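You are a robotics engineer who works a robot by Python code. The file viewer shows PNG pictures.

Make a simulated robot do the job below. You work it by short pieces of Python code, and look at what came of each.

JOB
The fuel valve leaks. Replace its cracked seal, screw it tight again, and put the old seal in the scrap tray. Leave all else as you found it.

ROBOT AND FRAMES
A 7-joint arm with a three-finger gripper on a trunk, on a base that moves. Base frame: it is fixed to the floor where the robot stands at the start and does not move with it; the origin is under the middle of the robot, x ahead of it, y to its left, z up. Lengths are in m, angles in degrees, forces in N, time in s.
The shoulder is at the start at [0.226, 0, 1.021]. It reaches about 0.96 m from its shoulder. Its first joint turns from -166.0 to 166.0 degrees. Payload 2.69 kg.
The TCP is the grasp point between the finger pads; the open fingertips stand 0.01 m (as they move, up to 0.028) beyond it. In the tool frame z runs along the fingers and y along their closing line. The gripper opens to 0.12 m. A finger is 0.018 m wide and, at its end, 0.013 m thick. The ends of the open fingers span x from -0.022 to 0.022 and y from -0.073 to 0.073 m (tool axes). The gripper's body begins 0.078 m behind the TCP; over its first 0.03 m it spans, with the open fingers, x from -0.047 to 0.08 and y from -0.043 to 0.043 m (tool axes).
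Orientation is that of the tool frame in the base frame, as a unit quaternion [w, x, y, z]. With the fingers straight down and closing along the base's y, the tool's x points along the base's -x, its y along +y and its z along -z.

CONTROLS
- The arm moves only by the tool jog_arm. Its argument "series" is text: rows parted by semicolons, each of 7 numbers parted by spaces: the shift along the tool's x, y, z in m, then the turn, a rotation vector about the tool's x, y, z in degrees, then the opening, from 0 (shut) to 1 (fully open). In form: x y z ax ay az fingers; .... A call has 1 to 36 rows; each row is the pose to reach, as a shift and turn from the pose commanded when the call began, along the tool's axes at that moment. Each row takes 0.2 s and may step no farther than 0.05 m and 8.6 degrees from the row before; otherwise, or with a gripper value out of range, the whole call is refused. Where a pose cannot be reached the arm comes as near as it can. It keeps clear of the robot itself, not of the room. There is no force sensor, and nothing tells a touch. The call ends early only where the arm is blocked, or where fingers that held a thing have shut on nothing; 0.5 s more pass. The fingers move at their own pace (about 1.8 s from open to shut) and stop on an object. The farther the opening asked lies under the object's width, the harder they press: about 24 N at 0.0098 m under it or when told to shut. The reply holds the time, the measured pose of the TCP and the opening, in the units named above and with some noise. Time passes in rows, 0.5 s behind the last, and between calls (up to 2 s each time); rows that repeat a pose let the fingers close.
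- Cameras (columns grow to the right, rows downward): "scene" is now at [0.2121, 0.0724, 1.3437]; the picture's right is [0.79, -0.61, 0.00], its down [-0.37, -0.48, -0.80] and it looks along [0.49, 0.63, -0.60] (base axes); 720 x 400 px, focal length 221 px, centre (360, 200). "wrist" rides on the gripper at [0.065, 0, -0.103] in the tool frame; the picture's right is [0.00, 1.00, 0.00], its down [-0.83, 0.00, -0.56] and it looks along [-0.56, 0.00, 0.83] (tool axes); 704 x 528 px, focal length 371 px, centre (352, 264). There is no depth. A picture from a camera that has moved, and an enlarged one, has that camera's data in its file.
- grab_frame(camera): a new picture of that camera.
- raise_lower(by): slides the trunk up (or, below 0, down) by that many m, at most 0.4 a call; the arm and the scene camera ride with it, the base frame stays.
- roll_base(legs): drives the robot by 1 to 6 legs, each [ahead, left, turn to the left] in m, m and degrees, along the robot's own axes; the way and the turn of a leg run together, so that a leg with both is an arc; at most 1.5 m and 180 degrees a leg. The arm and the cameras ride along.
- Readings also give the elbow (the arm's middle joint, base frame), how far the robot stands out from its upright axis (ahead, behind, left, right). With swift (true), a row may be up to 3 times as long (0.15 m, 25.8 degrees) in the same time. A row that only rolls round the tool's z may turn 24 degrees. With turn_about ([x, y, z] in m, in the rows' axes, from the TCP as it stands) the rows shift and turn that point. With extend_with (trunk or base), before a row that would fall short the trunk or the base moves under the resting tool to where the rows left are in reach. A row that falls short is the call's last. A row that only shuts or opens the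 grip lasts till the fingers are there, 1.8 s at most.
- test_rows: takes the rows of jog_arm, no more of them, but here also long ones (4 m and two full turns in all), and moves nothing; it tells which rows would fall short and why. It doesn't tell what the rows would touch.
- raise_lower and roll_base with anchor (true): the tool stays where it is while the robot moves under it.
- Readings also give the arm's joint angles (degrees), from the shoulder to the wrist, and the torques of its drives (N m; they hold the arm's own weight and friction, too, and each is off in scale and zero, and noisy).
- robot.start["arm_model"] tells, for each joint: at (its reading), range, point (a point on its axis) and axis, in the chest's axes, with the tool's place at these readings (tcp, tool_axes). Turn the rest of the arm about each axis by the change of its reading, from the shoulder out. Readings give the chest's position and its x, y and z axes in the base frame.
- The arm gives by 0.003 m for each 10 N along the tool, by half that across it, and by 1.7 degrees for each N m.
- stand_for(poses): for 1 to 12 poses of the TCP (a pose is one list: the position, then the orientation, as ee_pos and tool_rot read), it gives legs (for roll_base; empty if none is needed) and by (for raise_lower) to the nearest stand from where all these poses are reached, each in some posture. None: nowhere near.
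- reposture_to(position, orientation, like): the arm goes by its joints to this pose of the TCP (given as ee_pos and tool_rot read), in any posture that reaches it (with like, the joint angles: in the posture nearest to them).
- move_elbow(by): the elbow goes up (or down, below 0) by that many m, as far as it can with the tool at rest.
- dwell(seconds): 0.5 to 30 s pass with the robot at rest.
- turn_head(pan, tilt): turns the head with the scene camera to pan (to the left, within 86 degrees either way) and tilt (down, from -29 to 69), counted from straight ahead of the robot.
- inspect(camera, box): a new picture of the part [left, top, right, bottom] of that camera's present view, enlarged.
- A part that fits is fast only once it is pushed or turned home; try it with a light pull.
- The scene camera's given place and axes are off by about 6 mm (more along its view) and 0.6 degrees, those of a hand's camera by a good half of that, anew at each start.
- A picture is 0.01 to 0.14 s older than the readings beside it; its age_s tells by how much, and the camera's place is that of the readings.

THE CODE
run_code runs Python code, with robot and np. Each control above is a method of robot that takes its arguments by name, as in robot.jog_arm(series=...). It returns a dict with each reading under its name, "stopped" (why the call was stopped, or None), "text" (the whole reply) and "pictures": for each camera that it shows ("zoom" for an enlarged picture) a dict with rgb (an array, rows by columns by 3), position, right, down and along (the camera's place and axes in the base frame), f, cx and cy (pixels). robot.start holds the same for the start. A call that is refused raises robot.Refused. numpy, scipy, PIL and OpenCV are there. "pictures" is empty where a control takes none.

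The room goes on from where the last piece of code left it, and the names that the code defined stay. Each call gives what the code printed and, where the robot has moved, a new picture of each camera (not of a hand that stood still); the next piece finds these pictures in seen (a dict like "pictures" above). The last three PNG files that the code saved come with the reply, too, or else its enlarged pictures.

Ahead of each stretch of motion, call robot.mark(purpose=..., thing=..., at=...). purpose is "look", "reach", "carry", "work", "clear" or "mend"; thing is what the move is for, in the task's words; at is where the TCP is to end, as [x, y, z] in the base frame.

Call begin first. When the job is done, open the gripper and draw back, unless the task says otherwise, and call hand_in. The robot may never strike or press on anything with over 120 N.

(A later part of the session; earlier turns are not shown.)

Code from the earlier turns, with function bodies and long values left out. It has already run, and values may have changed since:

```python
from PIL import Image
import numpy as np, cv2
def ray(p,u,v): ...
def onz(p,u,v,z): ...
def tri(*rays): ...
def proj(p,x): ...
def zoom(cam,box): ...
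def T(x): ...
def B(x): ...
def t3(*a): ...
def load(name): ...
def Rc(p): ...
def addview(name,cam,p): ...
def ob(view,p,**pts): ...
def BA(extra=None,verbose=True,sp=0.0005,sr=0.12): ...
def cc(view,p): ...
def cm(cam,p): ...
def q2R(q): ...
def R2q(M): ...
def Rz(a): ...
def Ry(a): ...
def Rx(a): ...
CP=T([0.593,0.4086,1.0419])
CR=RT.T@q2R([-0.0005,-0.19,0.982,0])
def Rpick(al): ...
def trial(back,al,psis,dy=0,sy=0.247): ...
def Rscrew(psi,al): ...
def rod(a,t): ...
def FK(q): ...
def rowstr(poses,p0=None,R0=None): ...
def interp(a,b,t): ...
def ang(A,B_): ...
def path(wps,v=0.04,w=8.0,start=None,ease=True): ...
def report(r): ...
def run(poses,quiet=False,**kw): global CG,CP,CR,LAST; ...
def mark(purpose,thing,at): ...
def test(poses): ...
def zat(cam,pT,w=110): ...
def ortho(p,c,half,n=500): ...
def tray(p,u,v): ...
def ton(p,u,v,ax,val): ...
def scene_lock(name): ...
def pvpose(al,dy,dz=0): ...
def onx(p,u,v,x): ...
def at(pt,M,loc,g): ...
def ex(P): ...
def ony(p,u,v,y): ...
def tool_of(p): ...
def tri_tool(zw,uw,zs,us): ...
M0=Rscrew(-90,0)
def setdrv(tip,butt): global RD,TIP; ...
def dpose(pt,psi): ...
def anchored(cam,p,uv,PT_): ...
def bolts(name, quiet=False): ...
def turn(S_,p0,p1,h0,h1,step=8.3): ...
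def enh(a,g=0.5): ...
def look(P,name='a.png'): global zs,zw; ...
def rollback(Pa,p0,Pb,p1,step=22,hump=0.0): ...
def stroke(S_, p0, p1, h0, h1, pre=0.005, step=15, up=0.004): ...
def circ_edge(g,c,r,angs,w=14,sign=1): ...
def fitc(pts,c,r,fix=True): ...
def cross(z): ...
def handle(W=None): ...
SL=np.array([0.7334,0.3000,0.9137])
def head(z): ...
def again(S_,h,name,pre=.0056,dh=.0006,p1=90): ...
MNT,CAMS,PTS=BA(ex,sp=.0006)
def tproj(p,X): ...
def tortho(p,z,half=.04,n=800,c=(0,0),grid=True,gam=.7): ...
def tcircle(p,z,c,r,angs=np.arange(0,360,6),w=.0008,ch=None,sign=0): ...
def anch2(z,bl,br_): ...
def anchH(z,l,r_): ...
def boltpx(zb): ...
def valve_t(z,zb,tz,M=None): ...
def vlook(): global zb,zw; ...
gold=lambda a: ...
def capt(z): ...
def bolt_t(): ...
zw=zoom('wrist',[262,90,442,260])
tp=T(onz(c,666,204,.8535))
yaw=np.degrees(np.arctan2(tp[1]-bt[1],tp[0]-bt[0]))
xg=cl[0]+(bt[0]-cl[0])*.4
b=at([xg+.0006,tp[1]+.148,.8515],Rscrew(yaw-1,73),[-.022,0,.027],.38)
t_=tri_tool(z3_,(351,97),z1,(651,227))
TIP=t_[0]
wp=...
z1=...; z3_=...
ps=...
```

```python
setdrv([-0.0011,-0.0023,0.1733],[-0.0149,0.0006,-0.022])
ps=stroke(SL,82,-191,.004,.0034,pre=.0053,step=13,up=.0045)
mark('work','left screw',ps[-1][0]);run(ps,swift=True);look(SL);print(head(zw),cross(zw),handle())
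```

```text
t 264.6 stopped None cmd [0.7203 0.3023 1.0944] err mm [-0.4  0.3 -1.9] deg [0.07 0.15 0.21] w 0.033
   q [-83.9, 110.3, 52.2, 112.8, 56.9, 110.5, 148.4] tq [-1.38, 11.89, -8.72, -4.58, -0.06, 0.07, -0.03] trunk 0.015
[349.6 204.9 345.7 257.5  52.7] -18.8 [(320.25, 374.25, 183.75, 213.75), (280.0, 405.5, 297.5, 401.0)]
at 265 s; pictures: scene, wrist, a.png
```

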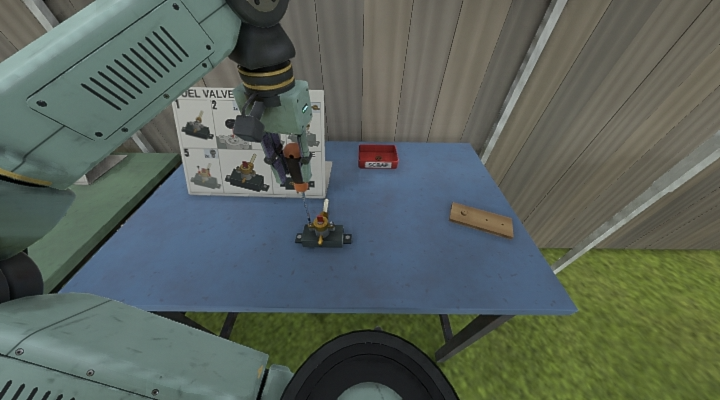

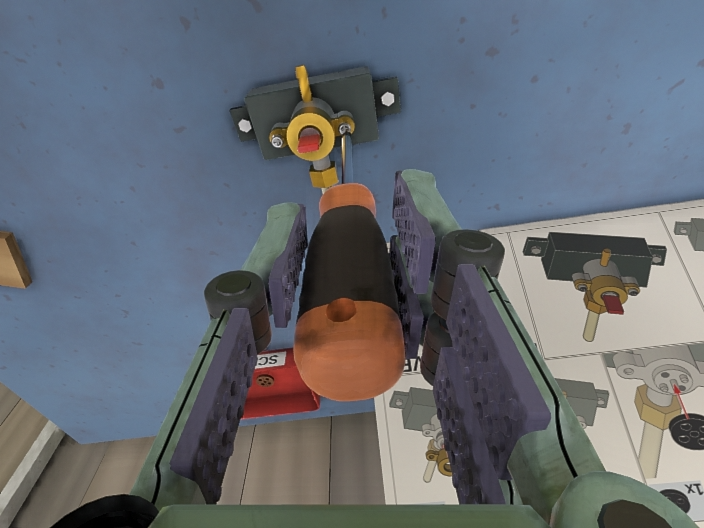

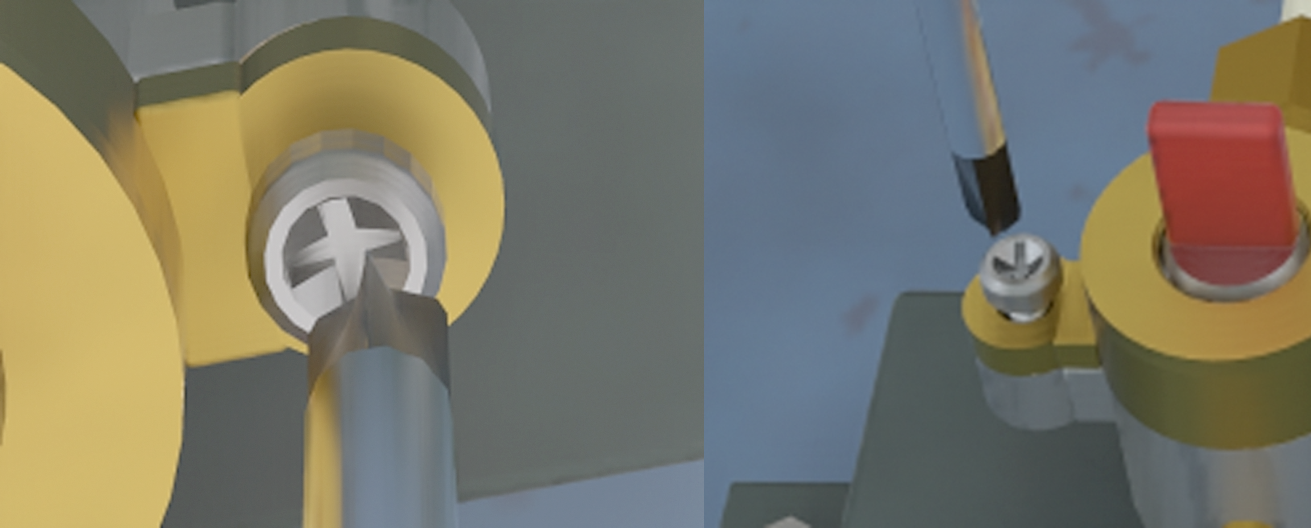

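```python
setdrv([-0.0016,-0.0021,0.1733],[-0.0149,0.0006,-0.022]);SL=np.array([.7333,.2997,.9137]);PSI=-191
def tight(S_,h,name,p1=-191,pre=.0056,dh=.0006,up=.0045,step=15):
    global PSI
    p0=PSI+270-(float(np.clip(cross(zw)*.8,-30,5))+9);p0-=90*round((p0-83)/90);p=CP+CR@TIP;mark('work',name,dpose(S_,p1)[0])
    run(rollback(p,PSI,S_+[0,0,h+.003],p0,hump=.002),swift=True,quiet=True)
    run(stroke(S_,p0,p1,h,h-dh,pre=pre,up=up,step=step),swift=True);PSI=p1;look(S_);print(p0,head(zw),'lag',cross(zw),handle())
h=.0034;prev=head(zw)[4]
for k in range(2):
    tight(SL,h,'left screw');h-=.0006;d=prev-head(zw)[4];prev=head(zw)[4]
    if not 2.3<d<7: break
```

```text
t 273.3 stopped None cmd [0.7201 0.302  1.0938] err mm [ 0.2 -0.2 -1. ] deg [0.13 0.1  0.1 ] w 0.033
   q [-83.3, 109.4, 51.7, 112.8, 57.4, 111.5, 148.0] tq [-2.05, 12.01, -8.96, -4.45, -0.1, 0.06, -0.02] trunk 0.015
85.04 [356.2 215.4 352.5 263.7  48.3] lag -18.8 [(320.5, 374.25, 183.75, 214.0), (280.0, 405.5, 297.25, 401.0)]
t 282.0 stopped None cmd [0.7201 0.302  1.0932] err mm [-1.4  1.5 -0.7] deg [-0.05 -0.09  0.21] w 0.033
   q [-84.0, 110.1, 52.2, 112.8, 56.9, 110.5, 148.5] tq [-1.8, 12.03, -8.75, -4.83, -0.02, 0.06, -0.02] trunk 0.015
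85.04 [362.6 219.6 358.6 264.   44.5] lag -19.5 [(320.25, 374.25, 184.5, 214.25), (286.25, 405.5, 296.5, 400.5)]
at 282 s; pictures: scene, wrist, a.png
```

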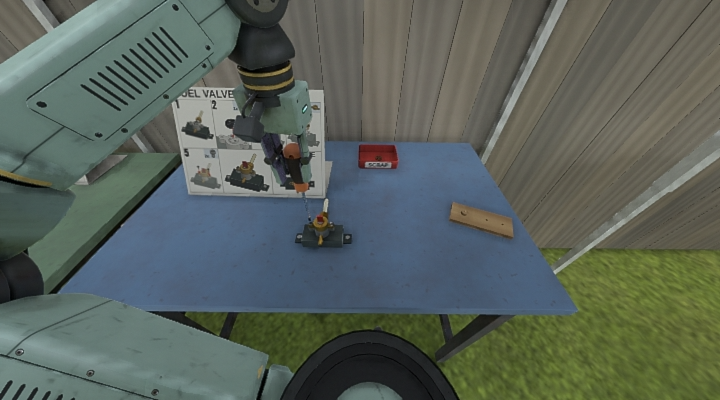

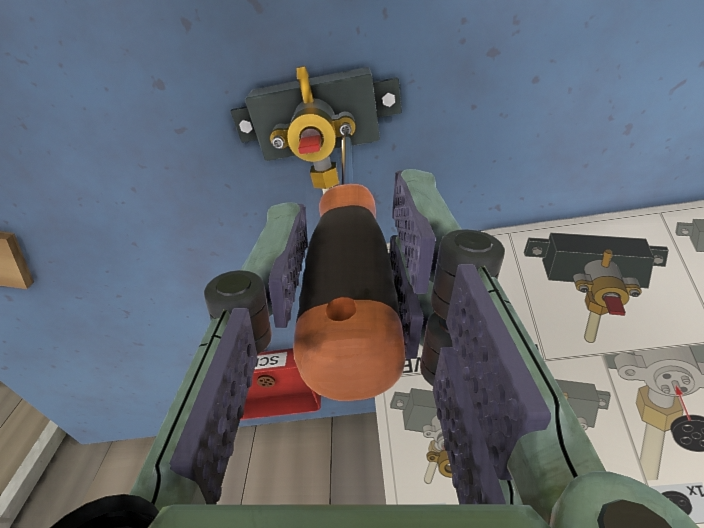

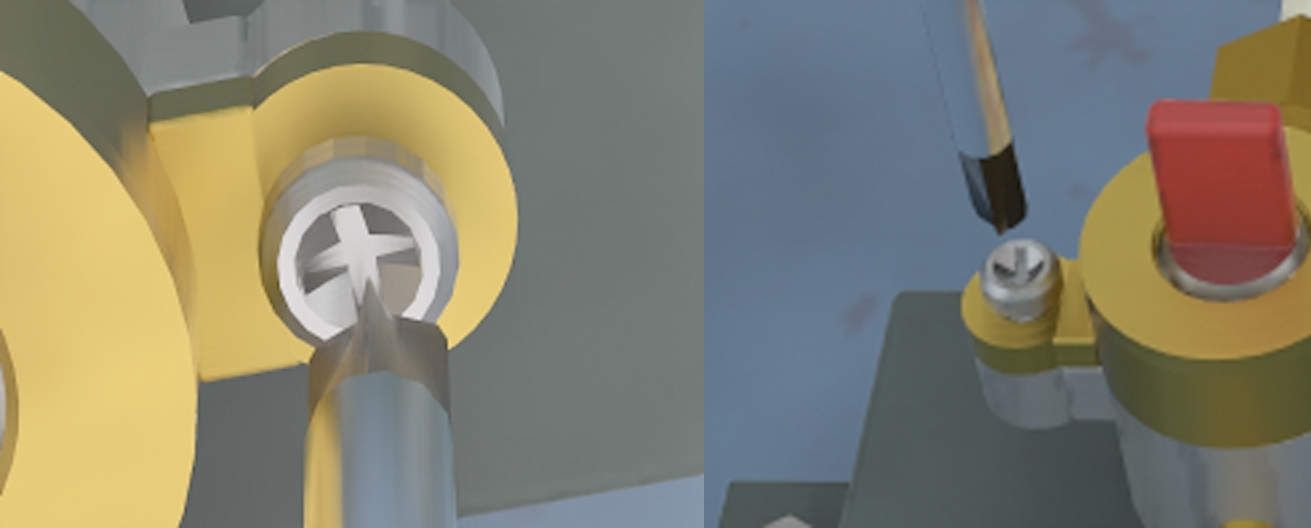

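```python
setdrv([-0.0021,-0.0020,0.1733],[-0.0147,0.0006,-0.022]);SL=np.array([.7333,.2996,.9137])
def bit(z):
    a=z['rgb'].astype('f4');g=cv2.GaussianBlur(a,(0,0),1.5)
    col=g[:,386:398].mean(1);d=np.abs(np.gradient(col,axis=0)).sum(1);return 345+int(np.argmax(d[345:430]))
print(bit(zw))
for k in range(2):
    tight(SL,h,'left screw');h-=.0006;d=prev-head(zw)[4];prev=head(zw)[4];print(bit(zw))
    if not 2.3<d<7 or abs(bit(zw)-372)>16: break
```

```text
372
t 290.8 stopped None cmd [0.7202 0.3018 1.0926] err mm [-0.3 -0.3  0.2] deg [-0.32  0.03  0.31] w 0.033
   q [-84.0, 110.3, 52.5, 112.6, 56.5, 110.4, 148.6] tq [-2.18, 11.98, -9.08, -4.71, -0.06, 0.09, -0.02] trunk 0.015
85.6 [386.8 229.5 382.1 269.4  39.9] lag -18.1 [(320.25, 374.0, 184.5, 214.0), (286.0, 404.5, 296.75, 400.75)]
361
t 299.3 stopped None cmd [0.7202 0.3018 1.092 ] err mm [ 1.1  0.1 -0.7] deg [-0.1  -0.04  0.09] w 0.033
   q [-83.4, 109.6, 52.1, 112.7, 57.1, 111.1, 148.2] tq [-1.41, 11.75, -8.73, -4.41, -0.1, 0.07, -0.06] trunk 0.015
84.48 [371.7 222.7 367.2 258.4  35.7] lag -19.6 [(320.5, 374.25, 184.25, 214.0), (292.25, 404.5, 297.5, 400.75)]
360
at 299 s; pictures: scene, wrist, a.png
```

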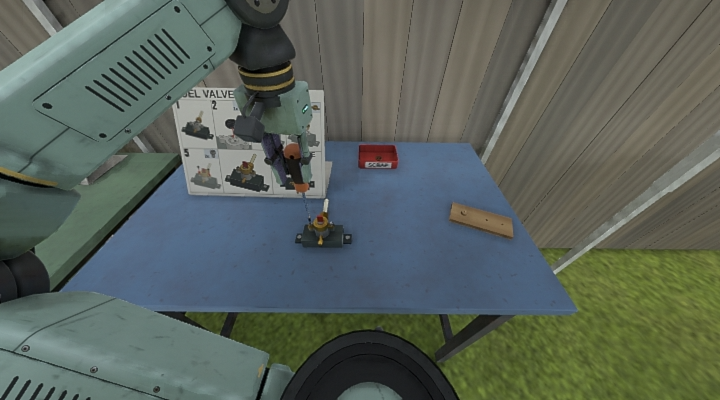

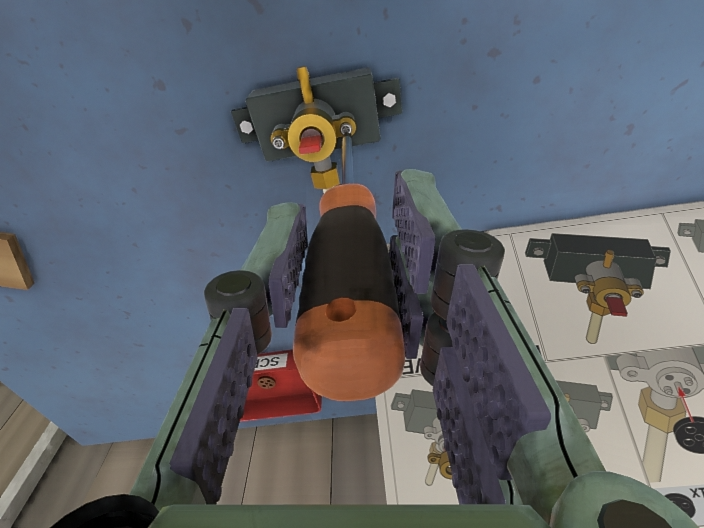

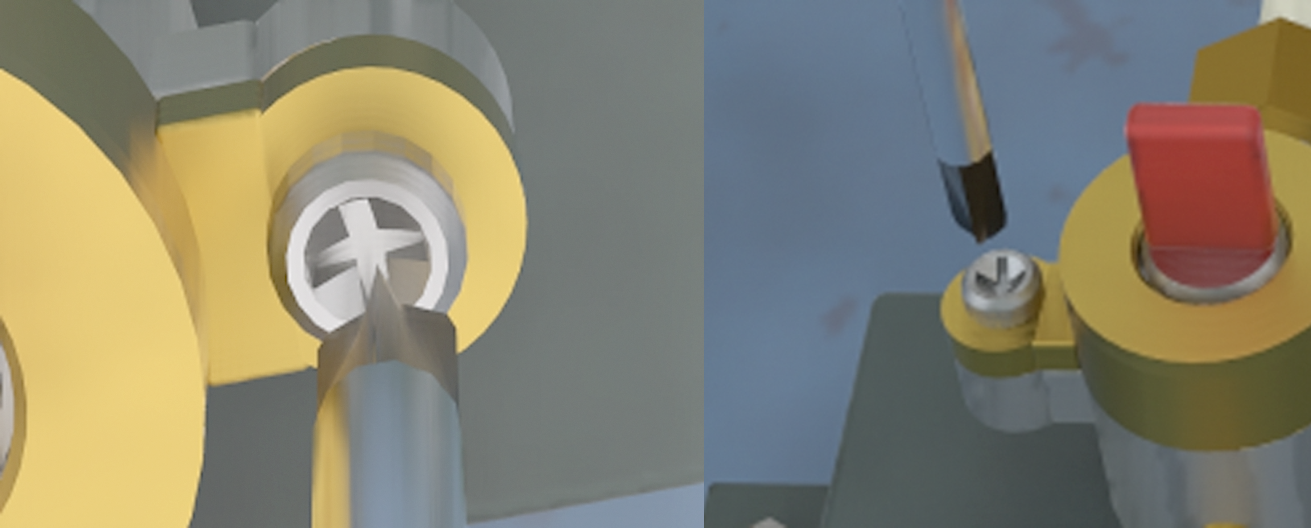

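```python
setdrv([-0.0021,-0.0017,0.1733],[-0.0147,0.0005,-0.022])
tight(SL,h,'left screw');HLEFT=h-.0006;ZLEFT=zw
def hop(Pb,p1,name):
    global PSI
    p=CP+CR@TIP;ps=rollback(p,PSI,Pb,p1,hump=.009,step=20)
    L=abs(p[1]-Pb[1]);ps=[(q+[-.02*abs(np.sin(np.pi*abs((q+M@TIP)[1]-p[1])/L))**.7 if i<len(ps)-1 else 0,0,0],M,g) for i,(q,M,g) in enumerate(ps)]
    mark('carry',name,ps[-1][0]);run(ps,swift=True);PSI=p1
SR=np.array([.7329,.2497,.9137])
hop(SR+[0,0,.0085],81,'screwdriver to the right screw');look(SR,'b.png');print(head(zw),cross(zw))
```

```text
t 308.1 stopped None cmd [0.7202 0.3019 1.0914] err mm [-0.7 -0.4 -0.1] deg [-0.2   0.    0.21] w 0.033
   q [-84.0, 110.0, 52.5, 112.9, 56.8, 110.3, 148.5] tq [-1.78, 12.1, -9.13, -4.63, -0.1, 0.08, -0.08] trunk 0.015
85.68 [397.6 231.2 392.7 263.   31.8] lag -19.8 [(320.5, 374.25, 184.25, 214.25), (280.0, 404.5, 297.25, 409.25)]
t 311.7 stopped None cmd [0.7347 0.2628 1.095 ] err mm [ 1.7 -0.5 -0.5] deg [-0.1   0.12  0.15] w 0.033
   q [-79.2, 114.5, 56.4, 108.7, 51.0, 107.5, -125.6] tq [-2.12, 10.98, -9.17, -4.23, -0.13, -0.12, 0.0] trunk 0.015
[375.7 190.1 375.8 255.2  65.1] -11.9
at 312 s; pictures: scene, wrist, a.png, b.png
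```

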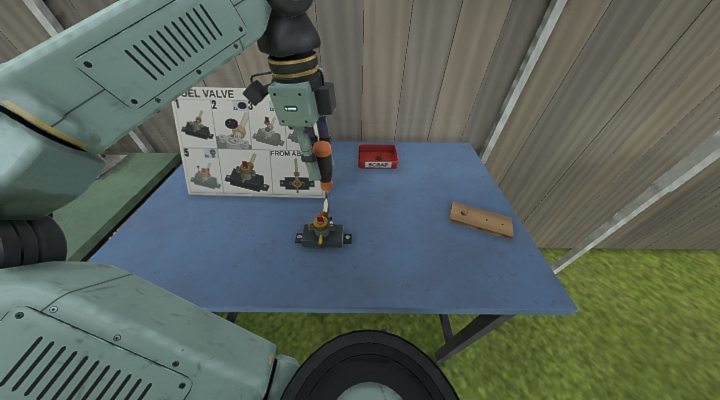

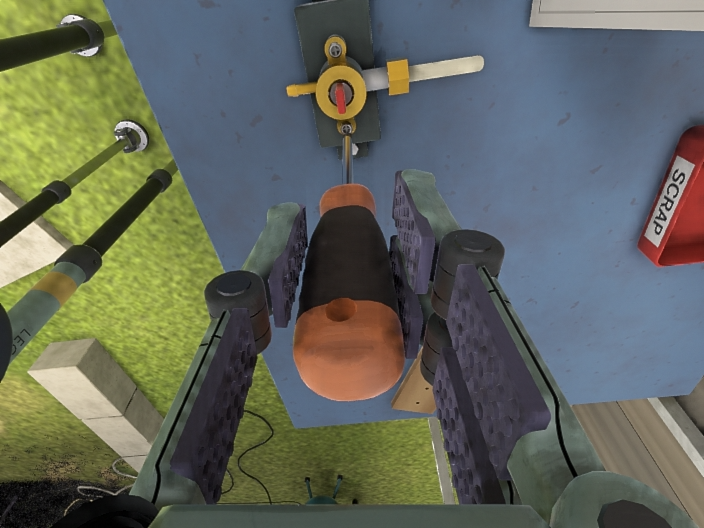

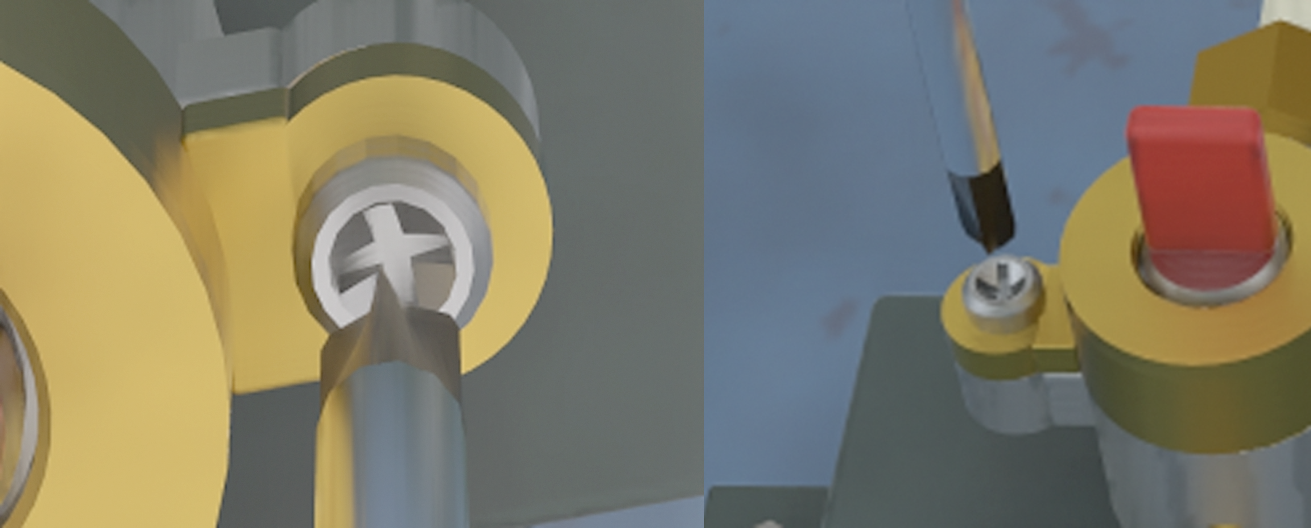

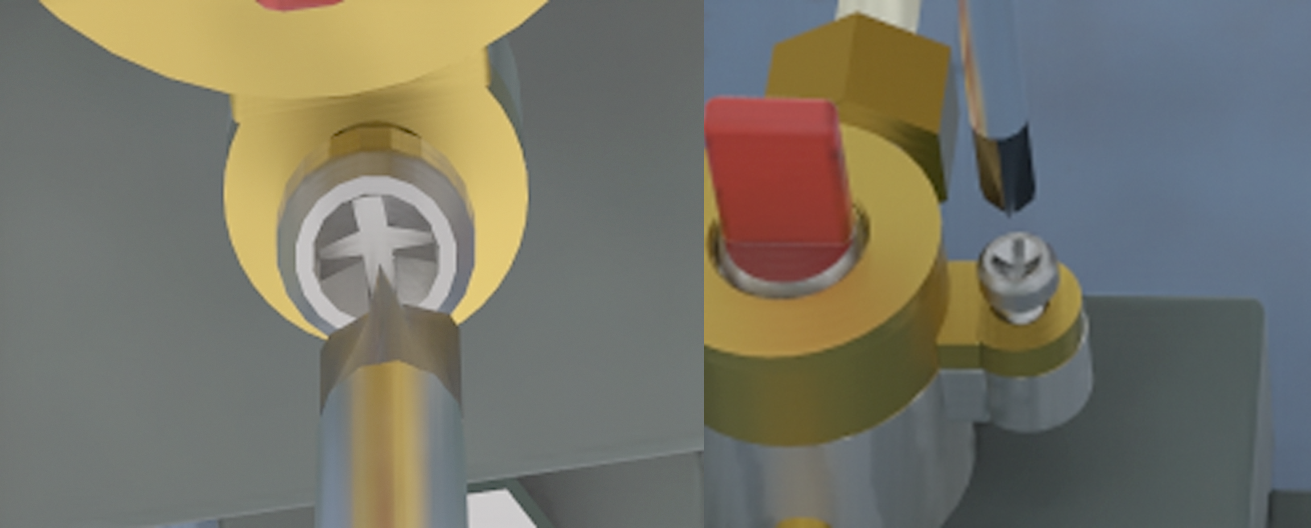

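```python
setdrv([-0.0021,-0.0016,0.1733],[-0.0147,0.0005,-0.022]);SR=SR+[-.0001,.0001,0]
ps=stroke(SR,82,-191,.004,.0034,pre=.0056,step=13,up=.0045)
mark('work','right screw',ps[-1][0]);run(ps,swift=True);PSI=-191;look(SR);print(head(zw),cross(zw),handle(),bit(zw))
```

```text
t 317.4 stopped None cmd [0.7197 0.2521 1.0944] err mm [ 0.9 -0.1 -0.2] deg [-0.1  -0.14  0.21] w 0.033
   q [-77.0, 110.2, 50.7, 114.7, 55.4, 110.9, 139.1] tq [-1.54, 11.52, -8.22, -4.78, -0.07, 0.06, -0.05] trunk 0.015
[399.5 197.6 391.8 248.9  51.3] -18.5 [(320.5, 374.5, 184.0, 214.25), (280.0, 404.5, 297.5, 402.5)] 358
at 317 s; pictures: scene, wrist, a.png
```

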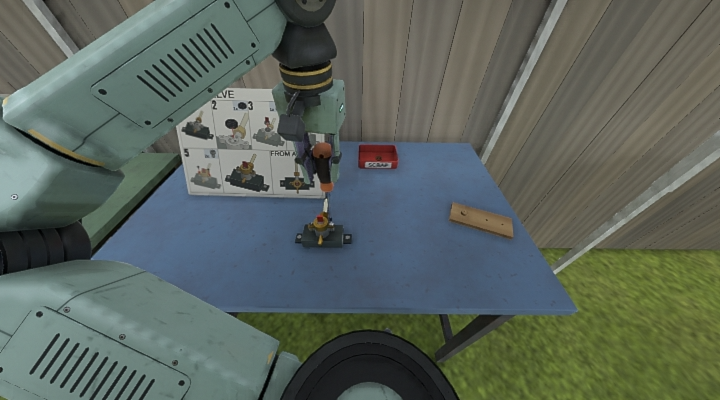

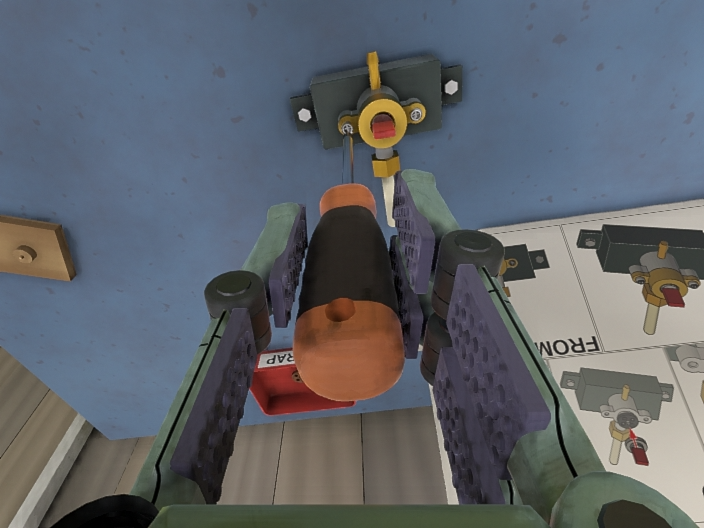

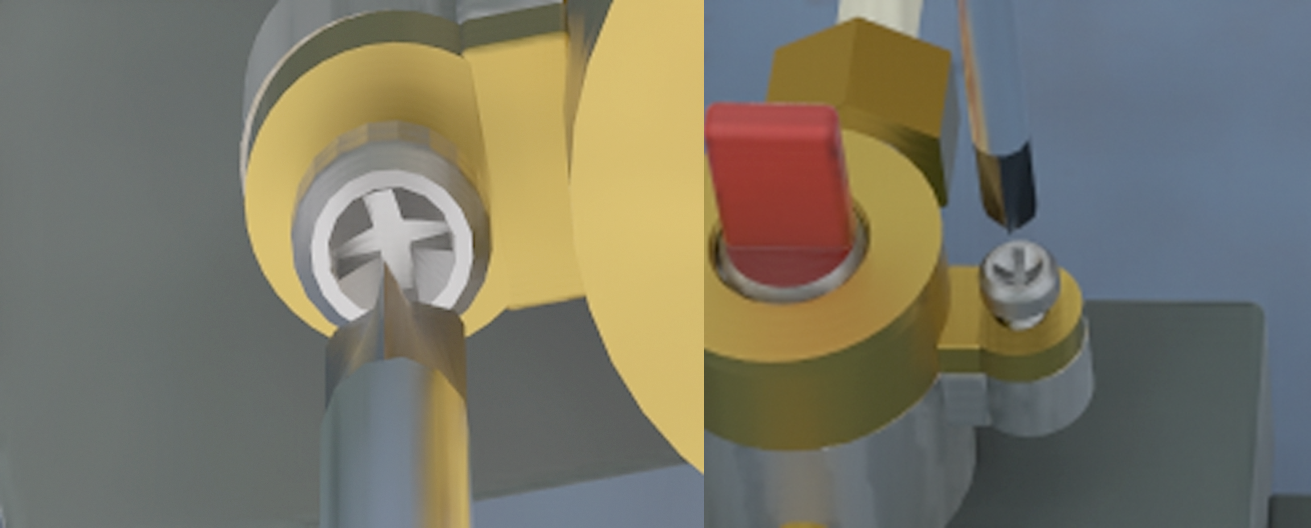

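```python
setdrv([-0.0019,-0.0015,0.1733],[-0.0147,0.0005,-0.022])
h=.0034;prev=head(zw)[4]
for k in range(4):
    tight(SR,h,'right screw');h-=.0006;d=prev-head(zw)[4];prev=head(zw)[4];print(bit(zw))
    if not 2.3<d<7 or abs(bit(zw)-360)>20: break
```

```text
t 326.0 stopped None cmd [0.7198 0.2521 1.0938] err mm [ 0.9 -0.6  1. ] deg [-0.03  0.02  0.33] w 0.033
   q [-76.9, 110.1, 50.7, 114.7, 55.4, 111.0, 138.8] tq [-2.18, 10.83, -8.63, -4.69, -0.05, 0.05, -0.05] trunk 0.015
84.8 [397.2 209.1 389.7 256.3  47.2] lag -19.5 [(320.75, 374.5, 184.5, 214.5), (280.0, 404.5, 297.0, 404.25)]
372
t 334.8 stopped None cmd [0.7198 0.2521 1.0932] err mm [-0.   0.5 -0.7] deg [-0.15  0.41  0.1 ] w 0.033
   q [-76.5, 109.6, 50.4, 114.6, 55.6, 111.6, 138.6] tq [-1.45, 11.52, -8.36, -4.35, 0.04, 0.03, -0.08] trunk 0.015
85.6 [390.  238.  381.8 281.1  43.1] lag -19.0 [(320.75, 374.5, 184.5, 214.25), (280.0, 404.5, 297.0, 404.75)]
375
t 343.6 stopped None cmd [0.7198 0.2521 1.0926] err mm [-1.2  1.6 -1.2] deg [0.12 0.09 0.11] w 0.033
   q [-79.1, 112.4, 52.0, 114.9, 54.2, 108.5, 140.9] tq [-1.95, 11.23, -8.82, -5.06, -0.1, 0.09, -0.05] trunk 0.015
85.2 [356.7 255.9 349.4 295.6  39.7] lag -18.3 [(320.5, 374.5, 184.5, 214.5), (280.0, 404.25, 296.75, 403.5)]
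381
at 344 s; pictures: scene, wrist, a.png
```

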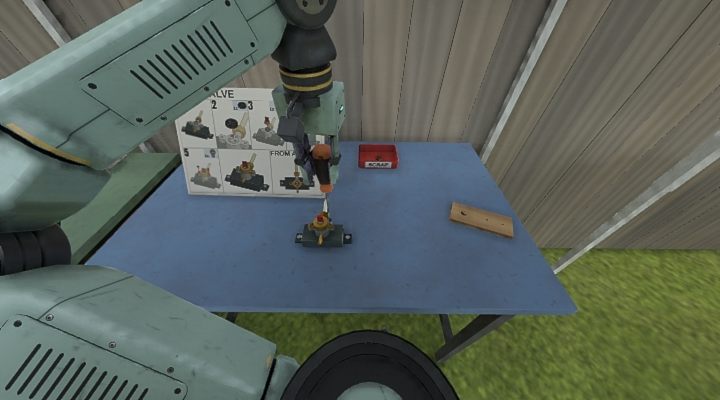

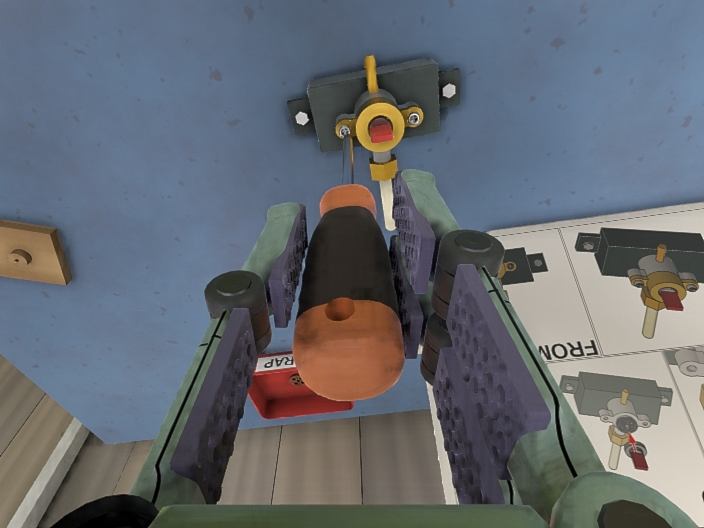

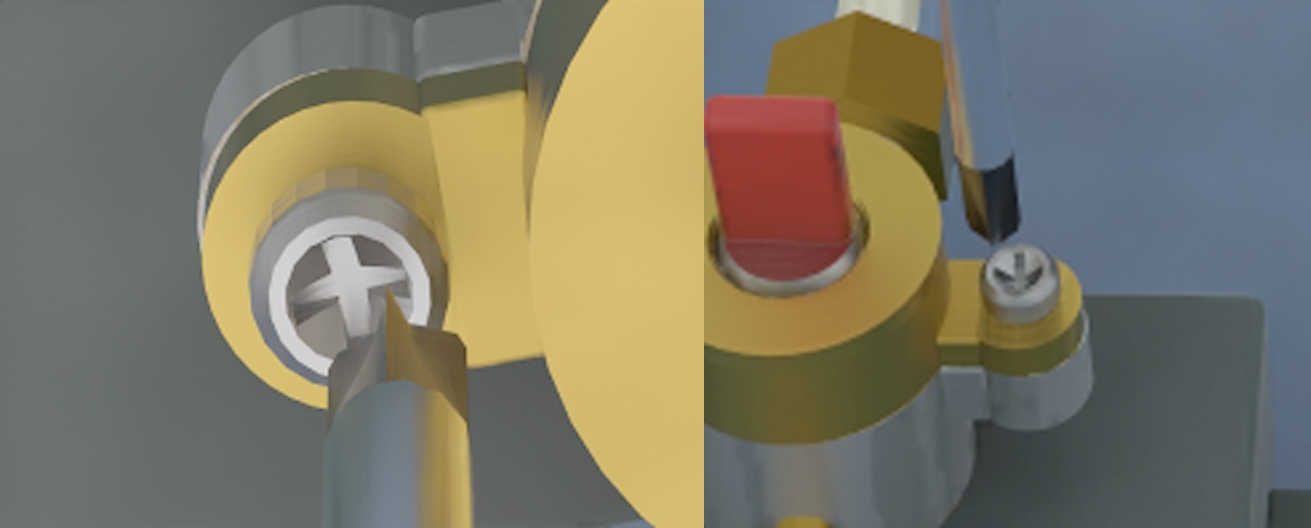

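```python
setdrv([-0.0025,-0.0013,0.1733],[-0.0146,0.0005,-0.022]);BV=381;BU=398
def offs():
    z=zoom('wrist',[329,118,361,142]);hd=head(z);e=np.array([-(hd[3]-(BV-80))/22.,(hd[2]-BU)/22.,0])/1e3;print('offset mm',e*1e3);w=CR@e;w[2]=0;return w
def seat_turn(S_,p0,p1,h,dh,pre,up,step):
    global PSI
    w=offs();assert np.linalg.norm(w)<.003
    ps=stroke(S_,p0,p1,h,h-dh,pre=pre,up=up,step=step)
    for i,k in enumerate((.6,.6,.4)): ps[i]=(ps[i][0]+k*w,)+ps[i][1:]
    run(ps,swift=True);PSI=p1
def tight(S_,h,name,p1=-191,pre=.0056,dh=.0006,up=.0045,step=15):
    global PSI,BV
    p0=PSI+270-(float(np.clip(cross(zw)*.8,-30,5))+9);p0-=90*round((p0-83)/90);p=CP+CR@TIP;mark('work',name,dpose(S_,p1)[0])
    run(rollback(p,PSI,S_+[0,0,h+.003],p0,hump=.002),swift=True,quiet=True);PSI=p0
    seat_turn(S_,p0,p1,h,dh,pre,up,step);look(S_);print(p0,head(zw),'lag',cross(zw),handle(),bit(zw))
    if abs(bit(zw)-BV)<25: BV=bit(zw)
for k in range(2):
    tight(SR,h,'right screw');h-=.0006;d=prev-head(zw)[4];prev=head(zw)[4]
    if not 2.3<d<7: break
print(h)
```

```text
offset mm [ 1.0318 -0.0136  0.    ]
t 352.2 stopped None cmd [0.7198 0.252  1.092 ] err mm [-0.1  0.1 -0.1] deg [-0.22 -0.13  0.1 ] w 0.033
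   q [-78.4, 111.4, 51.5, 114.8, 54.5, 109.3, 140.3] tq [-1.56, 10.61, -8.54, -4.57, 0.0, 0.02, -0.08] trunk 0.015
84.64 [397.6 226.7 390.  261.8  35.1] lag -18.1 [(320.75, 374.75, 184.5, 214.0), (286.5, 403.5, 297.5, 405.25)] 371
offset mm [ 0.1591 -0.5318  0.    ]
t 361.0 stopped None cmd [0.7198 0.252  1.0914] err mm [-0.9  0.9 -1.2] deg [-0.05  0.06  0.22] w 0.033
   q [-77.1, 110.0, 51.1, 115.1, 55.5, 110.7, 139.0] tq [-1.62, 10.96, -8.51, -4.71, 0.02, 0.04, -0.05] trunk 0.015
84.48 [386.1 243.  379.4 273.9  31. ] lag -19.9 [(320.75, 374.5, 184.5, 214.25), (280.0, 403.5, 297.25, 406.5)] 372
0.0004000000000000005
at 361 s; pictures: scene, wrist, a.png
```

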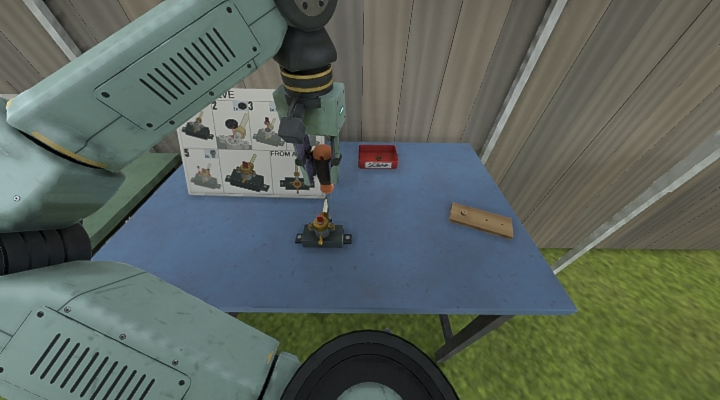

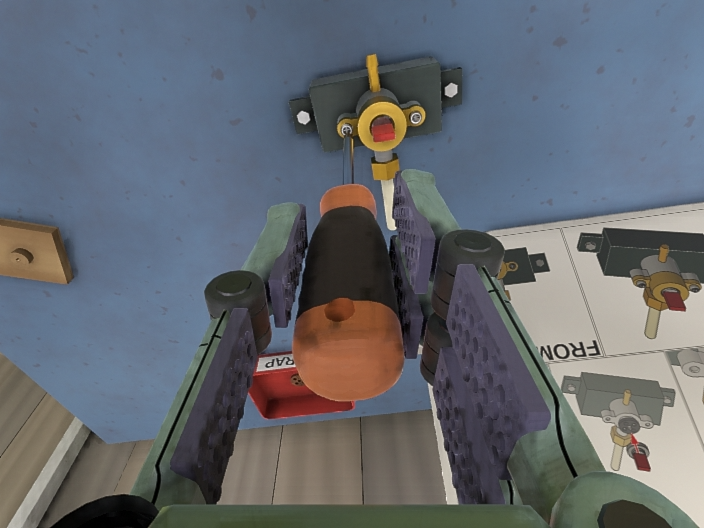

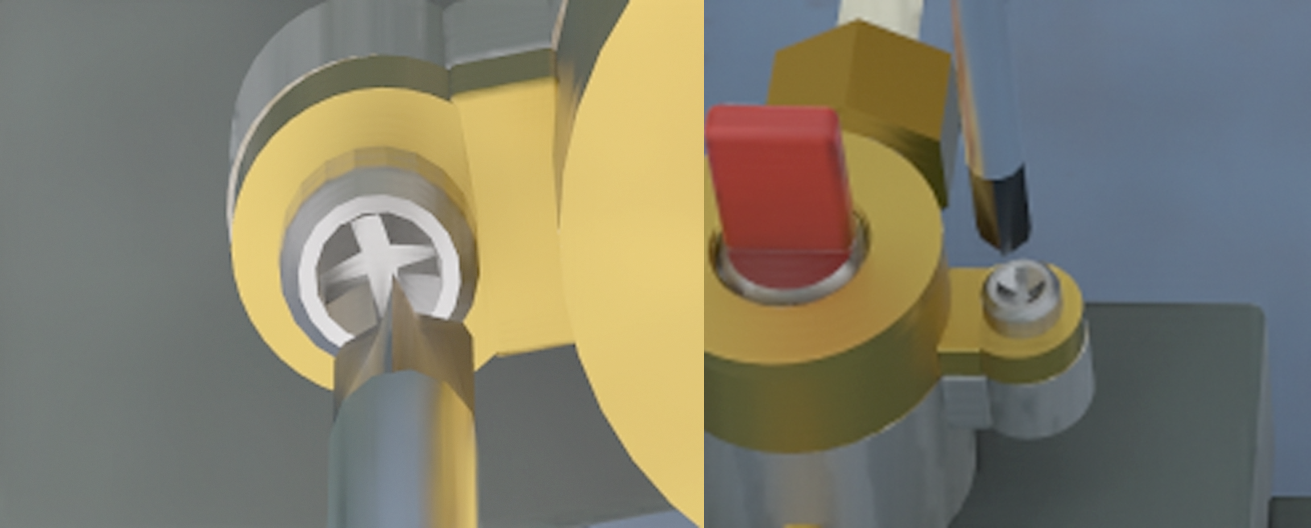

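```python
setdrv([-0.0024,-0.0010,0.1733],[-0.0146,0.0003,-0.022]);BU=403
def snug(S_,d,h=0.0,pre=.0068):
    global PSI,zw
    r=run(turn(S_,PSI,PSI-d,h-pre,h-pre,8),quiet=True);PSI-=d
    zw=zoom('wrist',[329,118,361,142]);print('psi',round(PSI),'tq',r['joint torques'],'w',r['grip_width'],head(zw)[4],cross(zw),bit(zw));SN.append(enh(zw['rgb'][130:430,280:520],.6));return r['joint torques'][6]
p0=85;mark('work','right screw',dpose(SR,-90)[0])
run(rollback(CP+CR@TIP,PSI,SR+[0,0,.0033],p0,hump=.002),swift=True,quiet=True);PSI=p0
seat_turn(SR,p0,p0-25,.0003,0,.0068,None,8);SN=[]
for k in range(9):
    if LAST['joint torques'][6]>.13 or abs(LAST['grip_width']-.033)>.0006: break
    snug(SR,20,.0002)
look(SR);Image.fromarray(np.hstack(SN)).save('b.png') if SN else None
```

```text
offset mm [-0.2273 -0.3773  0.    ]
t 366.1 stopped None cmd [0.7393 0.2613 1.08  ] err mm [ 1.  -0.6  2. ] deg [-0.24 -0.    0.14] w 0.033
   q [-76.9, 112.0, 57.5, 109.3, 52.8, 108.8, -106.5] tq [-1.86, 11.3, -7.83, -3.54, -0.35, -0.1, -0.01] trunk 0.015
psi 40 tq [-2.71, 11.29, -7.42, -3.05, 0.13, 0.32, 0.0] w 0.033 36.7 -10.5 354
psi 20 tq [-2.13, 10.6, -7.9, -2.8, -0.08, -0.1, -0.01] w 0.033 35.3 -17.3 354
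psi 0 tq [-2.26, 10.59, -7.56, -3.09, 0.26, -0.19, 0.0] w 0.033 34.2 -20.0 350
psi -20 tq [-1.43, 10.77, -7.25, -3.56, -0.07, 0.11, 0.0] w 0.033 32.0 -19.3 350
psi -40 tq [-1.79, 10.66, -8.06, -3.44, -0.22, 0.33, -0.02] w 0.033 29.7 -14.2 346
psi -60 tq [-1.99, 10.65, -7.14, -3.37, -0.4, 0.1, -0.02] w 0.033 27.8 -14.0 345
psi -80 tq [-1.2, 10.2, -6.98, -3.49, -0.46, 0.04, 0.01] w 0.033 51.8 -27.7 356
psi -100 tq [-1.42, 10.33, -6.75, -3.58, -0.43, 0.31, 0.04] w 0.033 52.4 -4.4 357
psi -120 tq [-1.32, 10.38, -7.45, -3.74, -0.41, 0.36, 0.14] w 0.033 46.6 -9.9 360
at 377 s; pictures: scene, wrist, a.png
```

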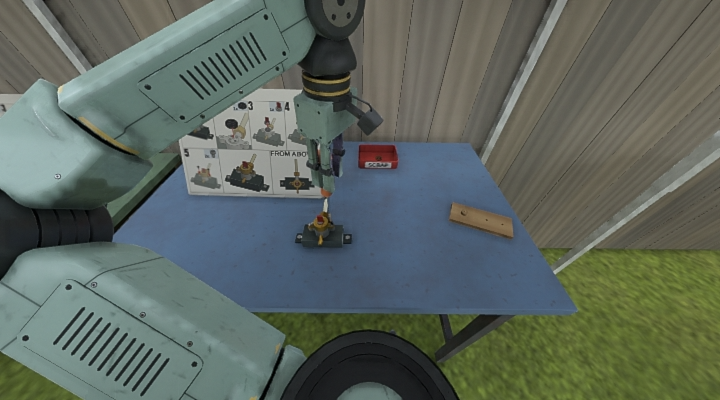

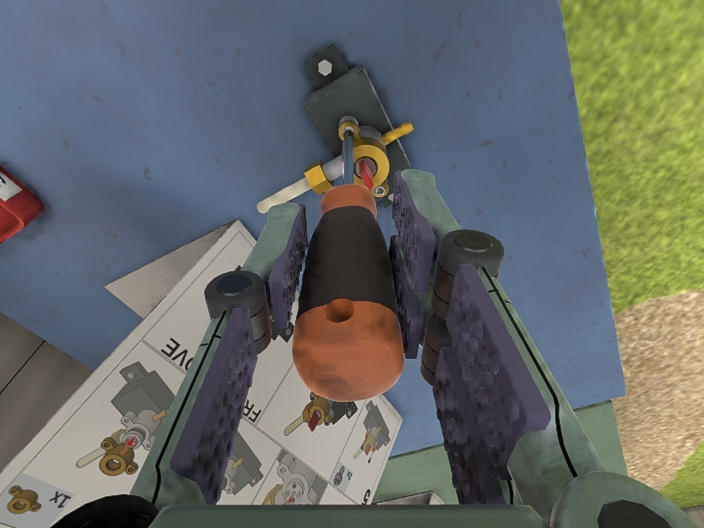

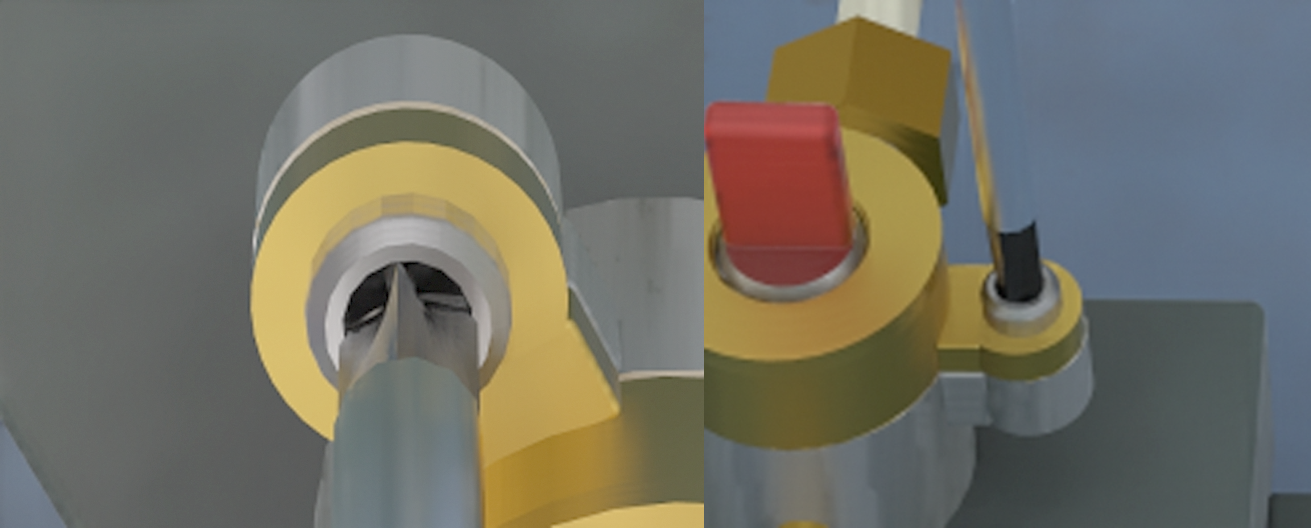

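```python
SN=SN[-2:]
for k in range(3):
    t=snug(SR,10,0,.007)
    if t>.33 or abs(LAST['grip_width']-.033)>.0006 or t<.1: break
look(SR);Image.fromarray(np.hstack(SN)).save('c.png');print(handle())
```

```text
psi -130 tq [-2.11, 9.88, -7.7, -3.53, -0.18, 0.18, 0.23] w 0.033 25.2 -19.6 365
psi -140 tq [-2.21, 9.58, -7.0, -3.24, -0.17, 0.26, 0.27] w 0.0323 26.5 -25.2 345
[(319.5, 374.25, 185.25, 216.75), (291.5, 403.75, 303.0, 404.0)]
at 379 s; pictures: scene, wrist, a.png, c.png
```

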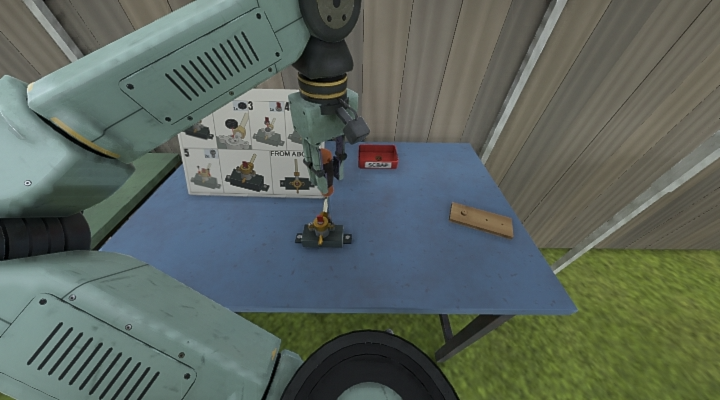

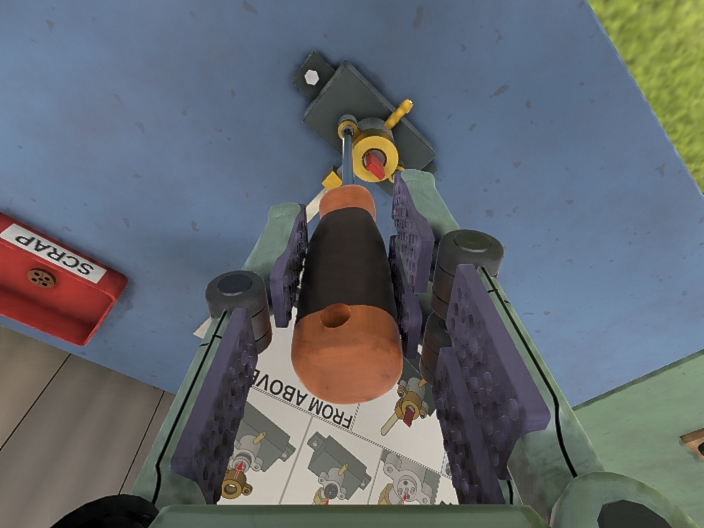

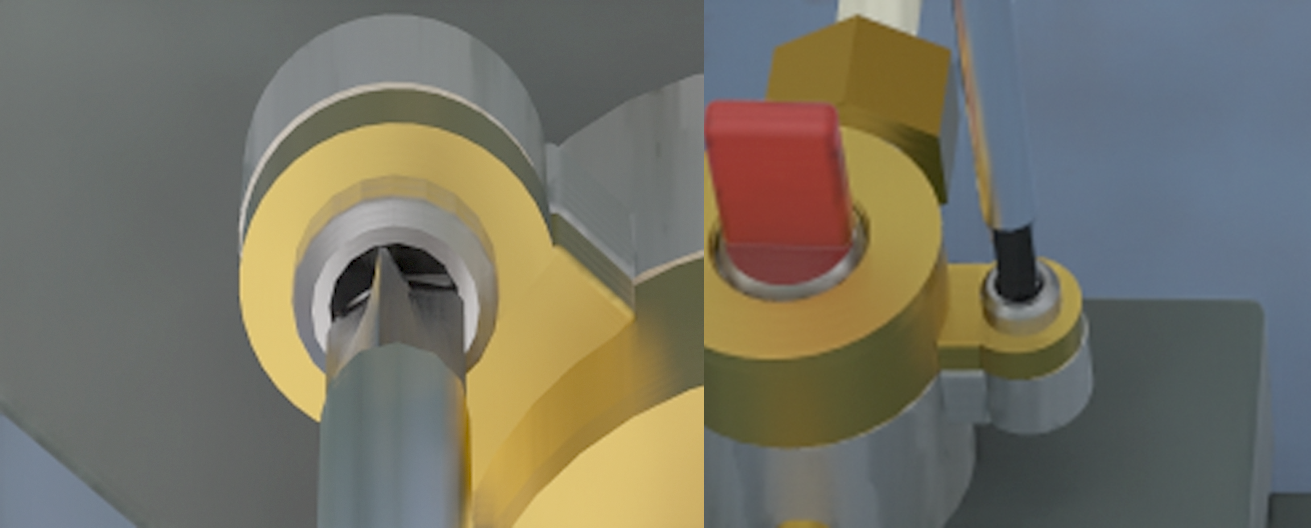

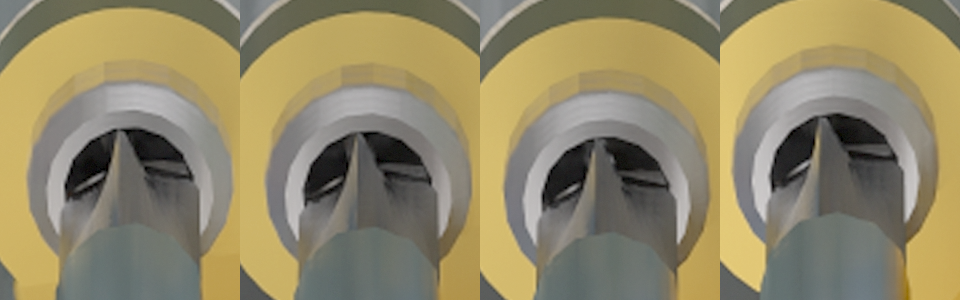

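```python
ps=[dpose(SR+[0,0,-.0055],-137),dpose(SR+[0,0,-.002],-136),dpose(SR+[0,0,.0045],-136)];PSI=-136
run(ps);look(SR);print(head(zw),cross(zw),handle())
Image.fromarray(ortho(cm('wrist',zw),T(PTS['screwR']),.008,700)).save('b.png')
```

```text
t 379.8 stopped None cmd [0.7234 0.2405 1.091 ] err mm [-0.   0.2 -0.1] deg [ 0.06 -0.18  0.07] w 0.0323
   q [-76.1, 114.4, 53.6, 114.6, 54.5, 109.3, 83.9] tq [-1.73, 10.75, -8.74, -5.21, 0.04, 0.19, -0.01] trunk 0.015
[401.1 241.5 398.6 263.9  22.4] -18.2 [(319.5, 374.0, 185.25, 216.75), (291.5, 403.75, 302.75, 403.75)]
at 380 s; pictures: scene, wrist, a.png, b.png
```

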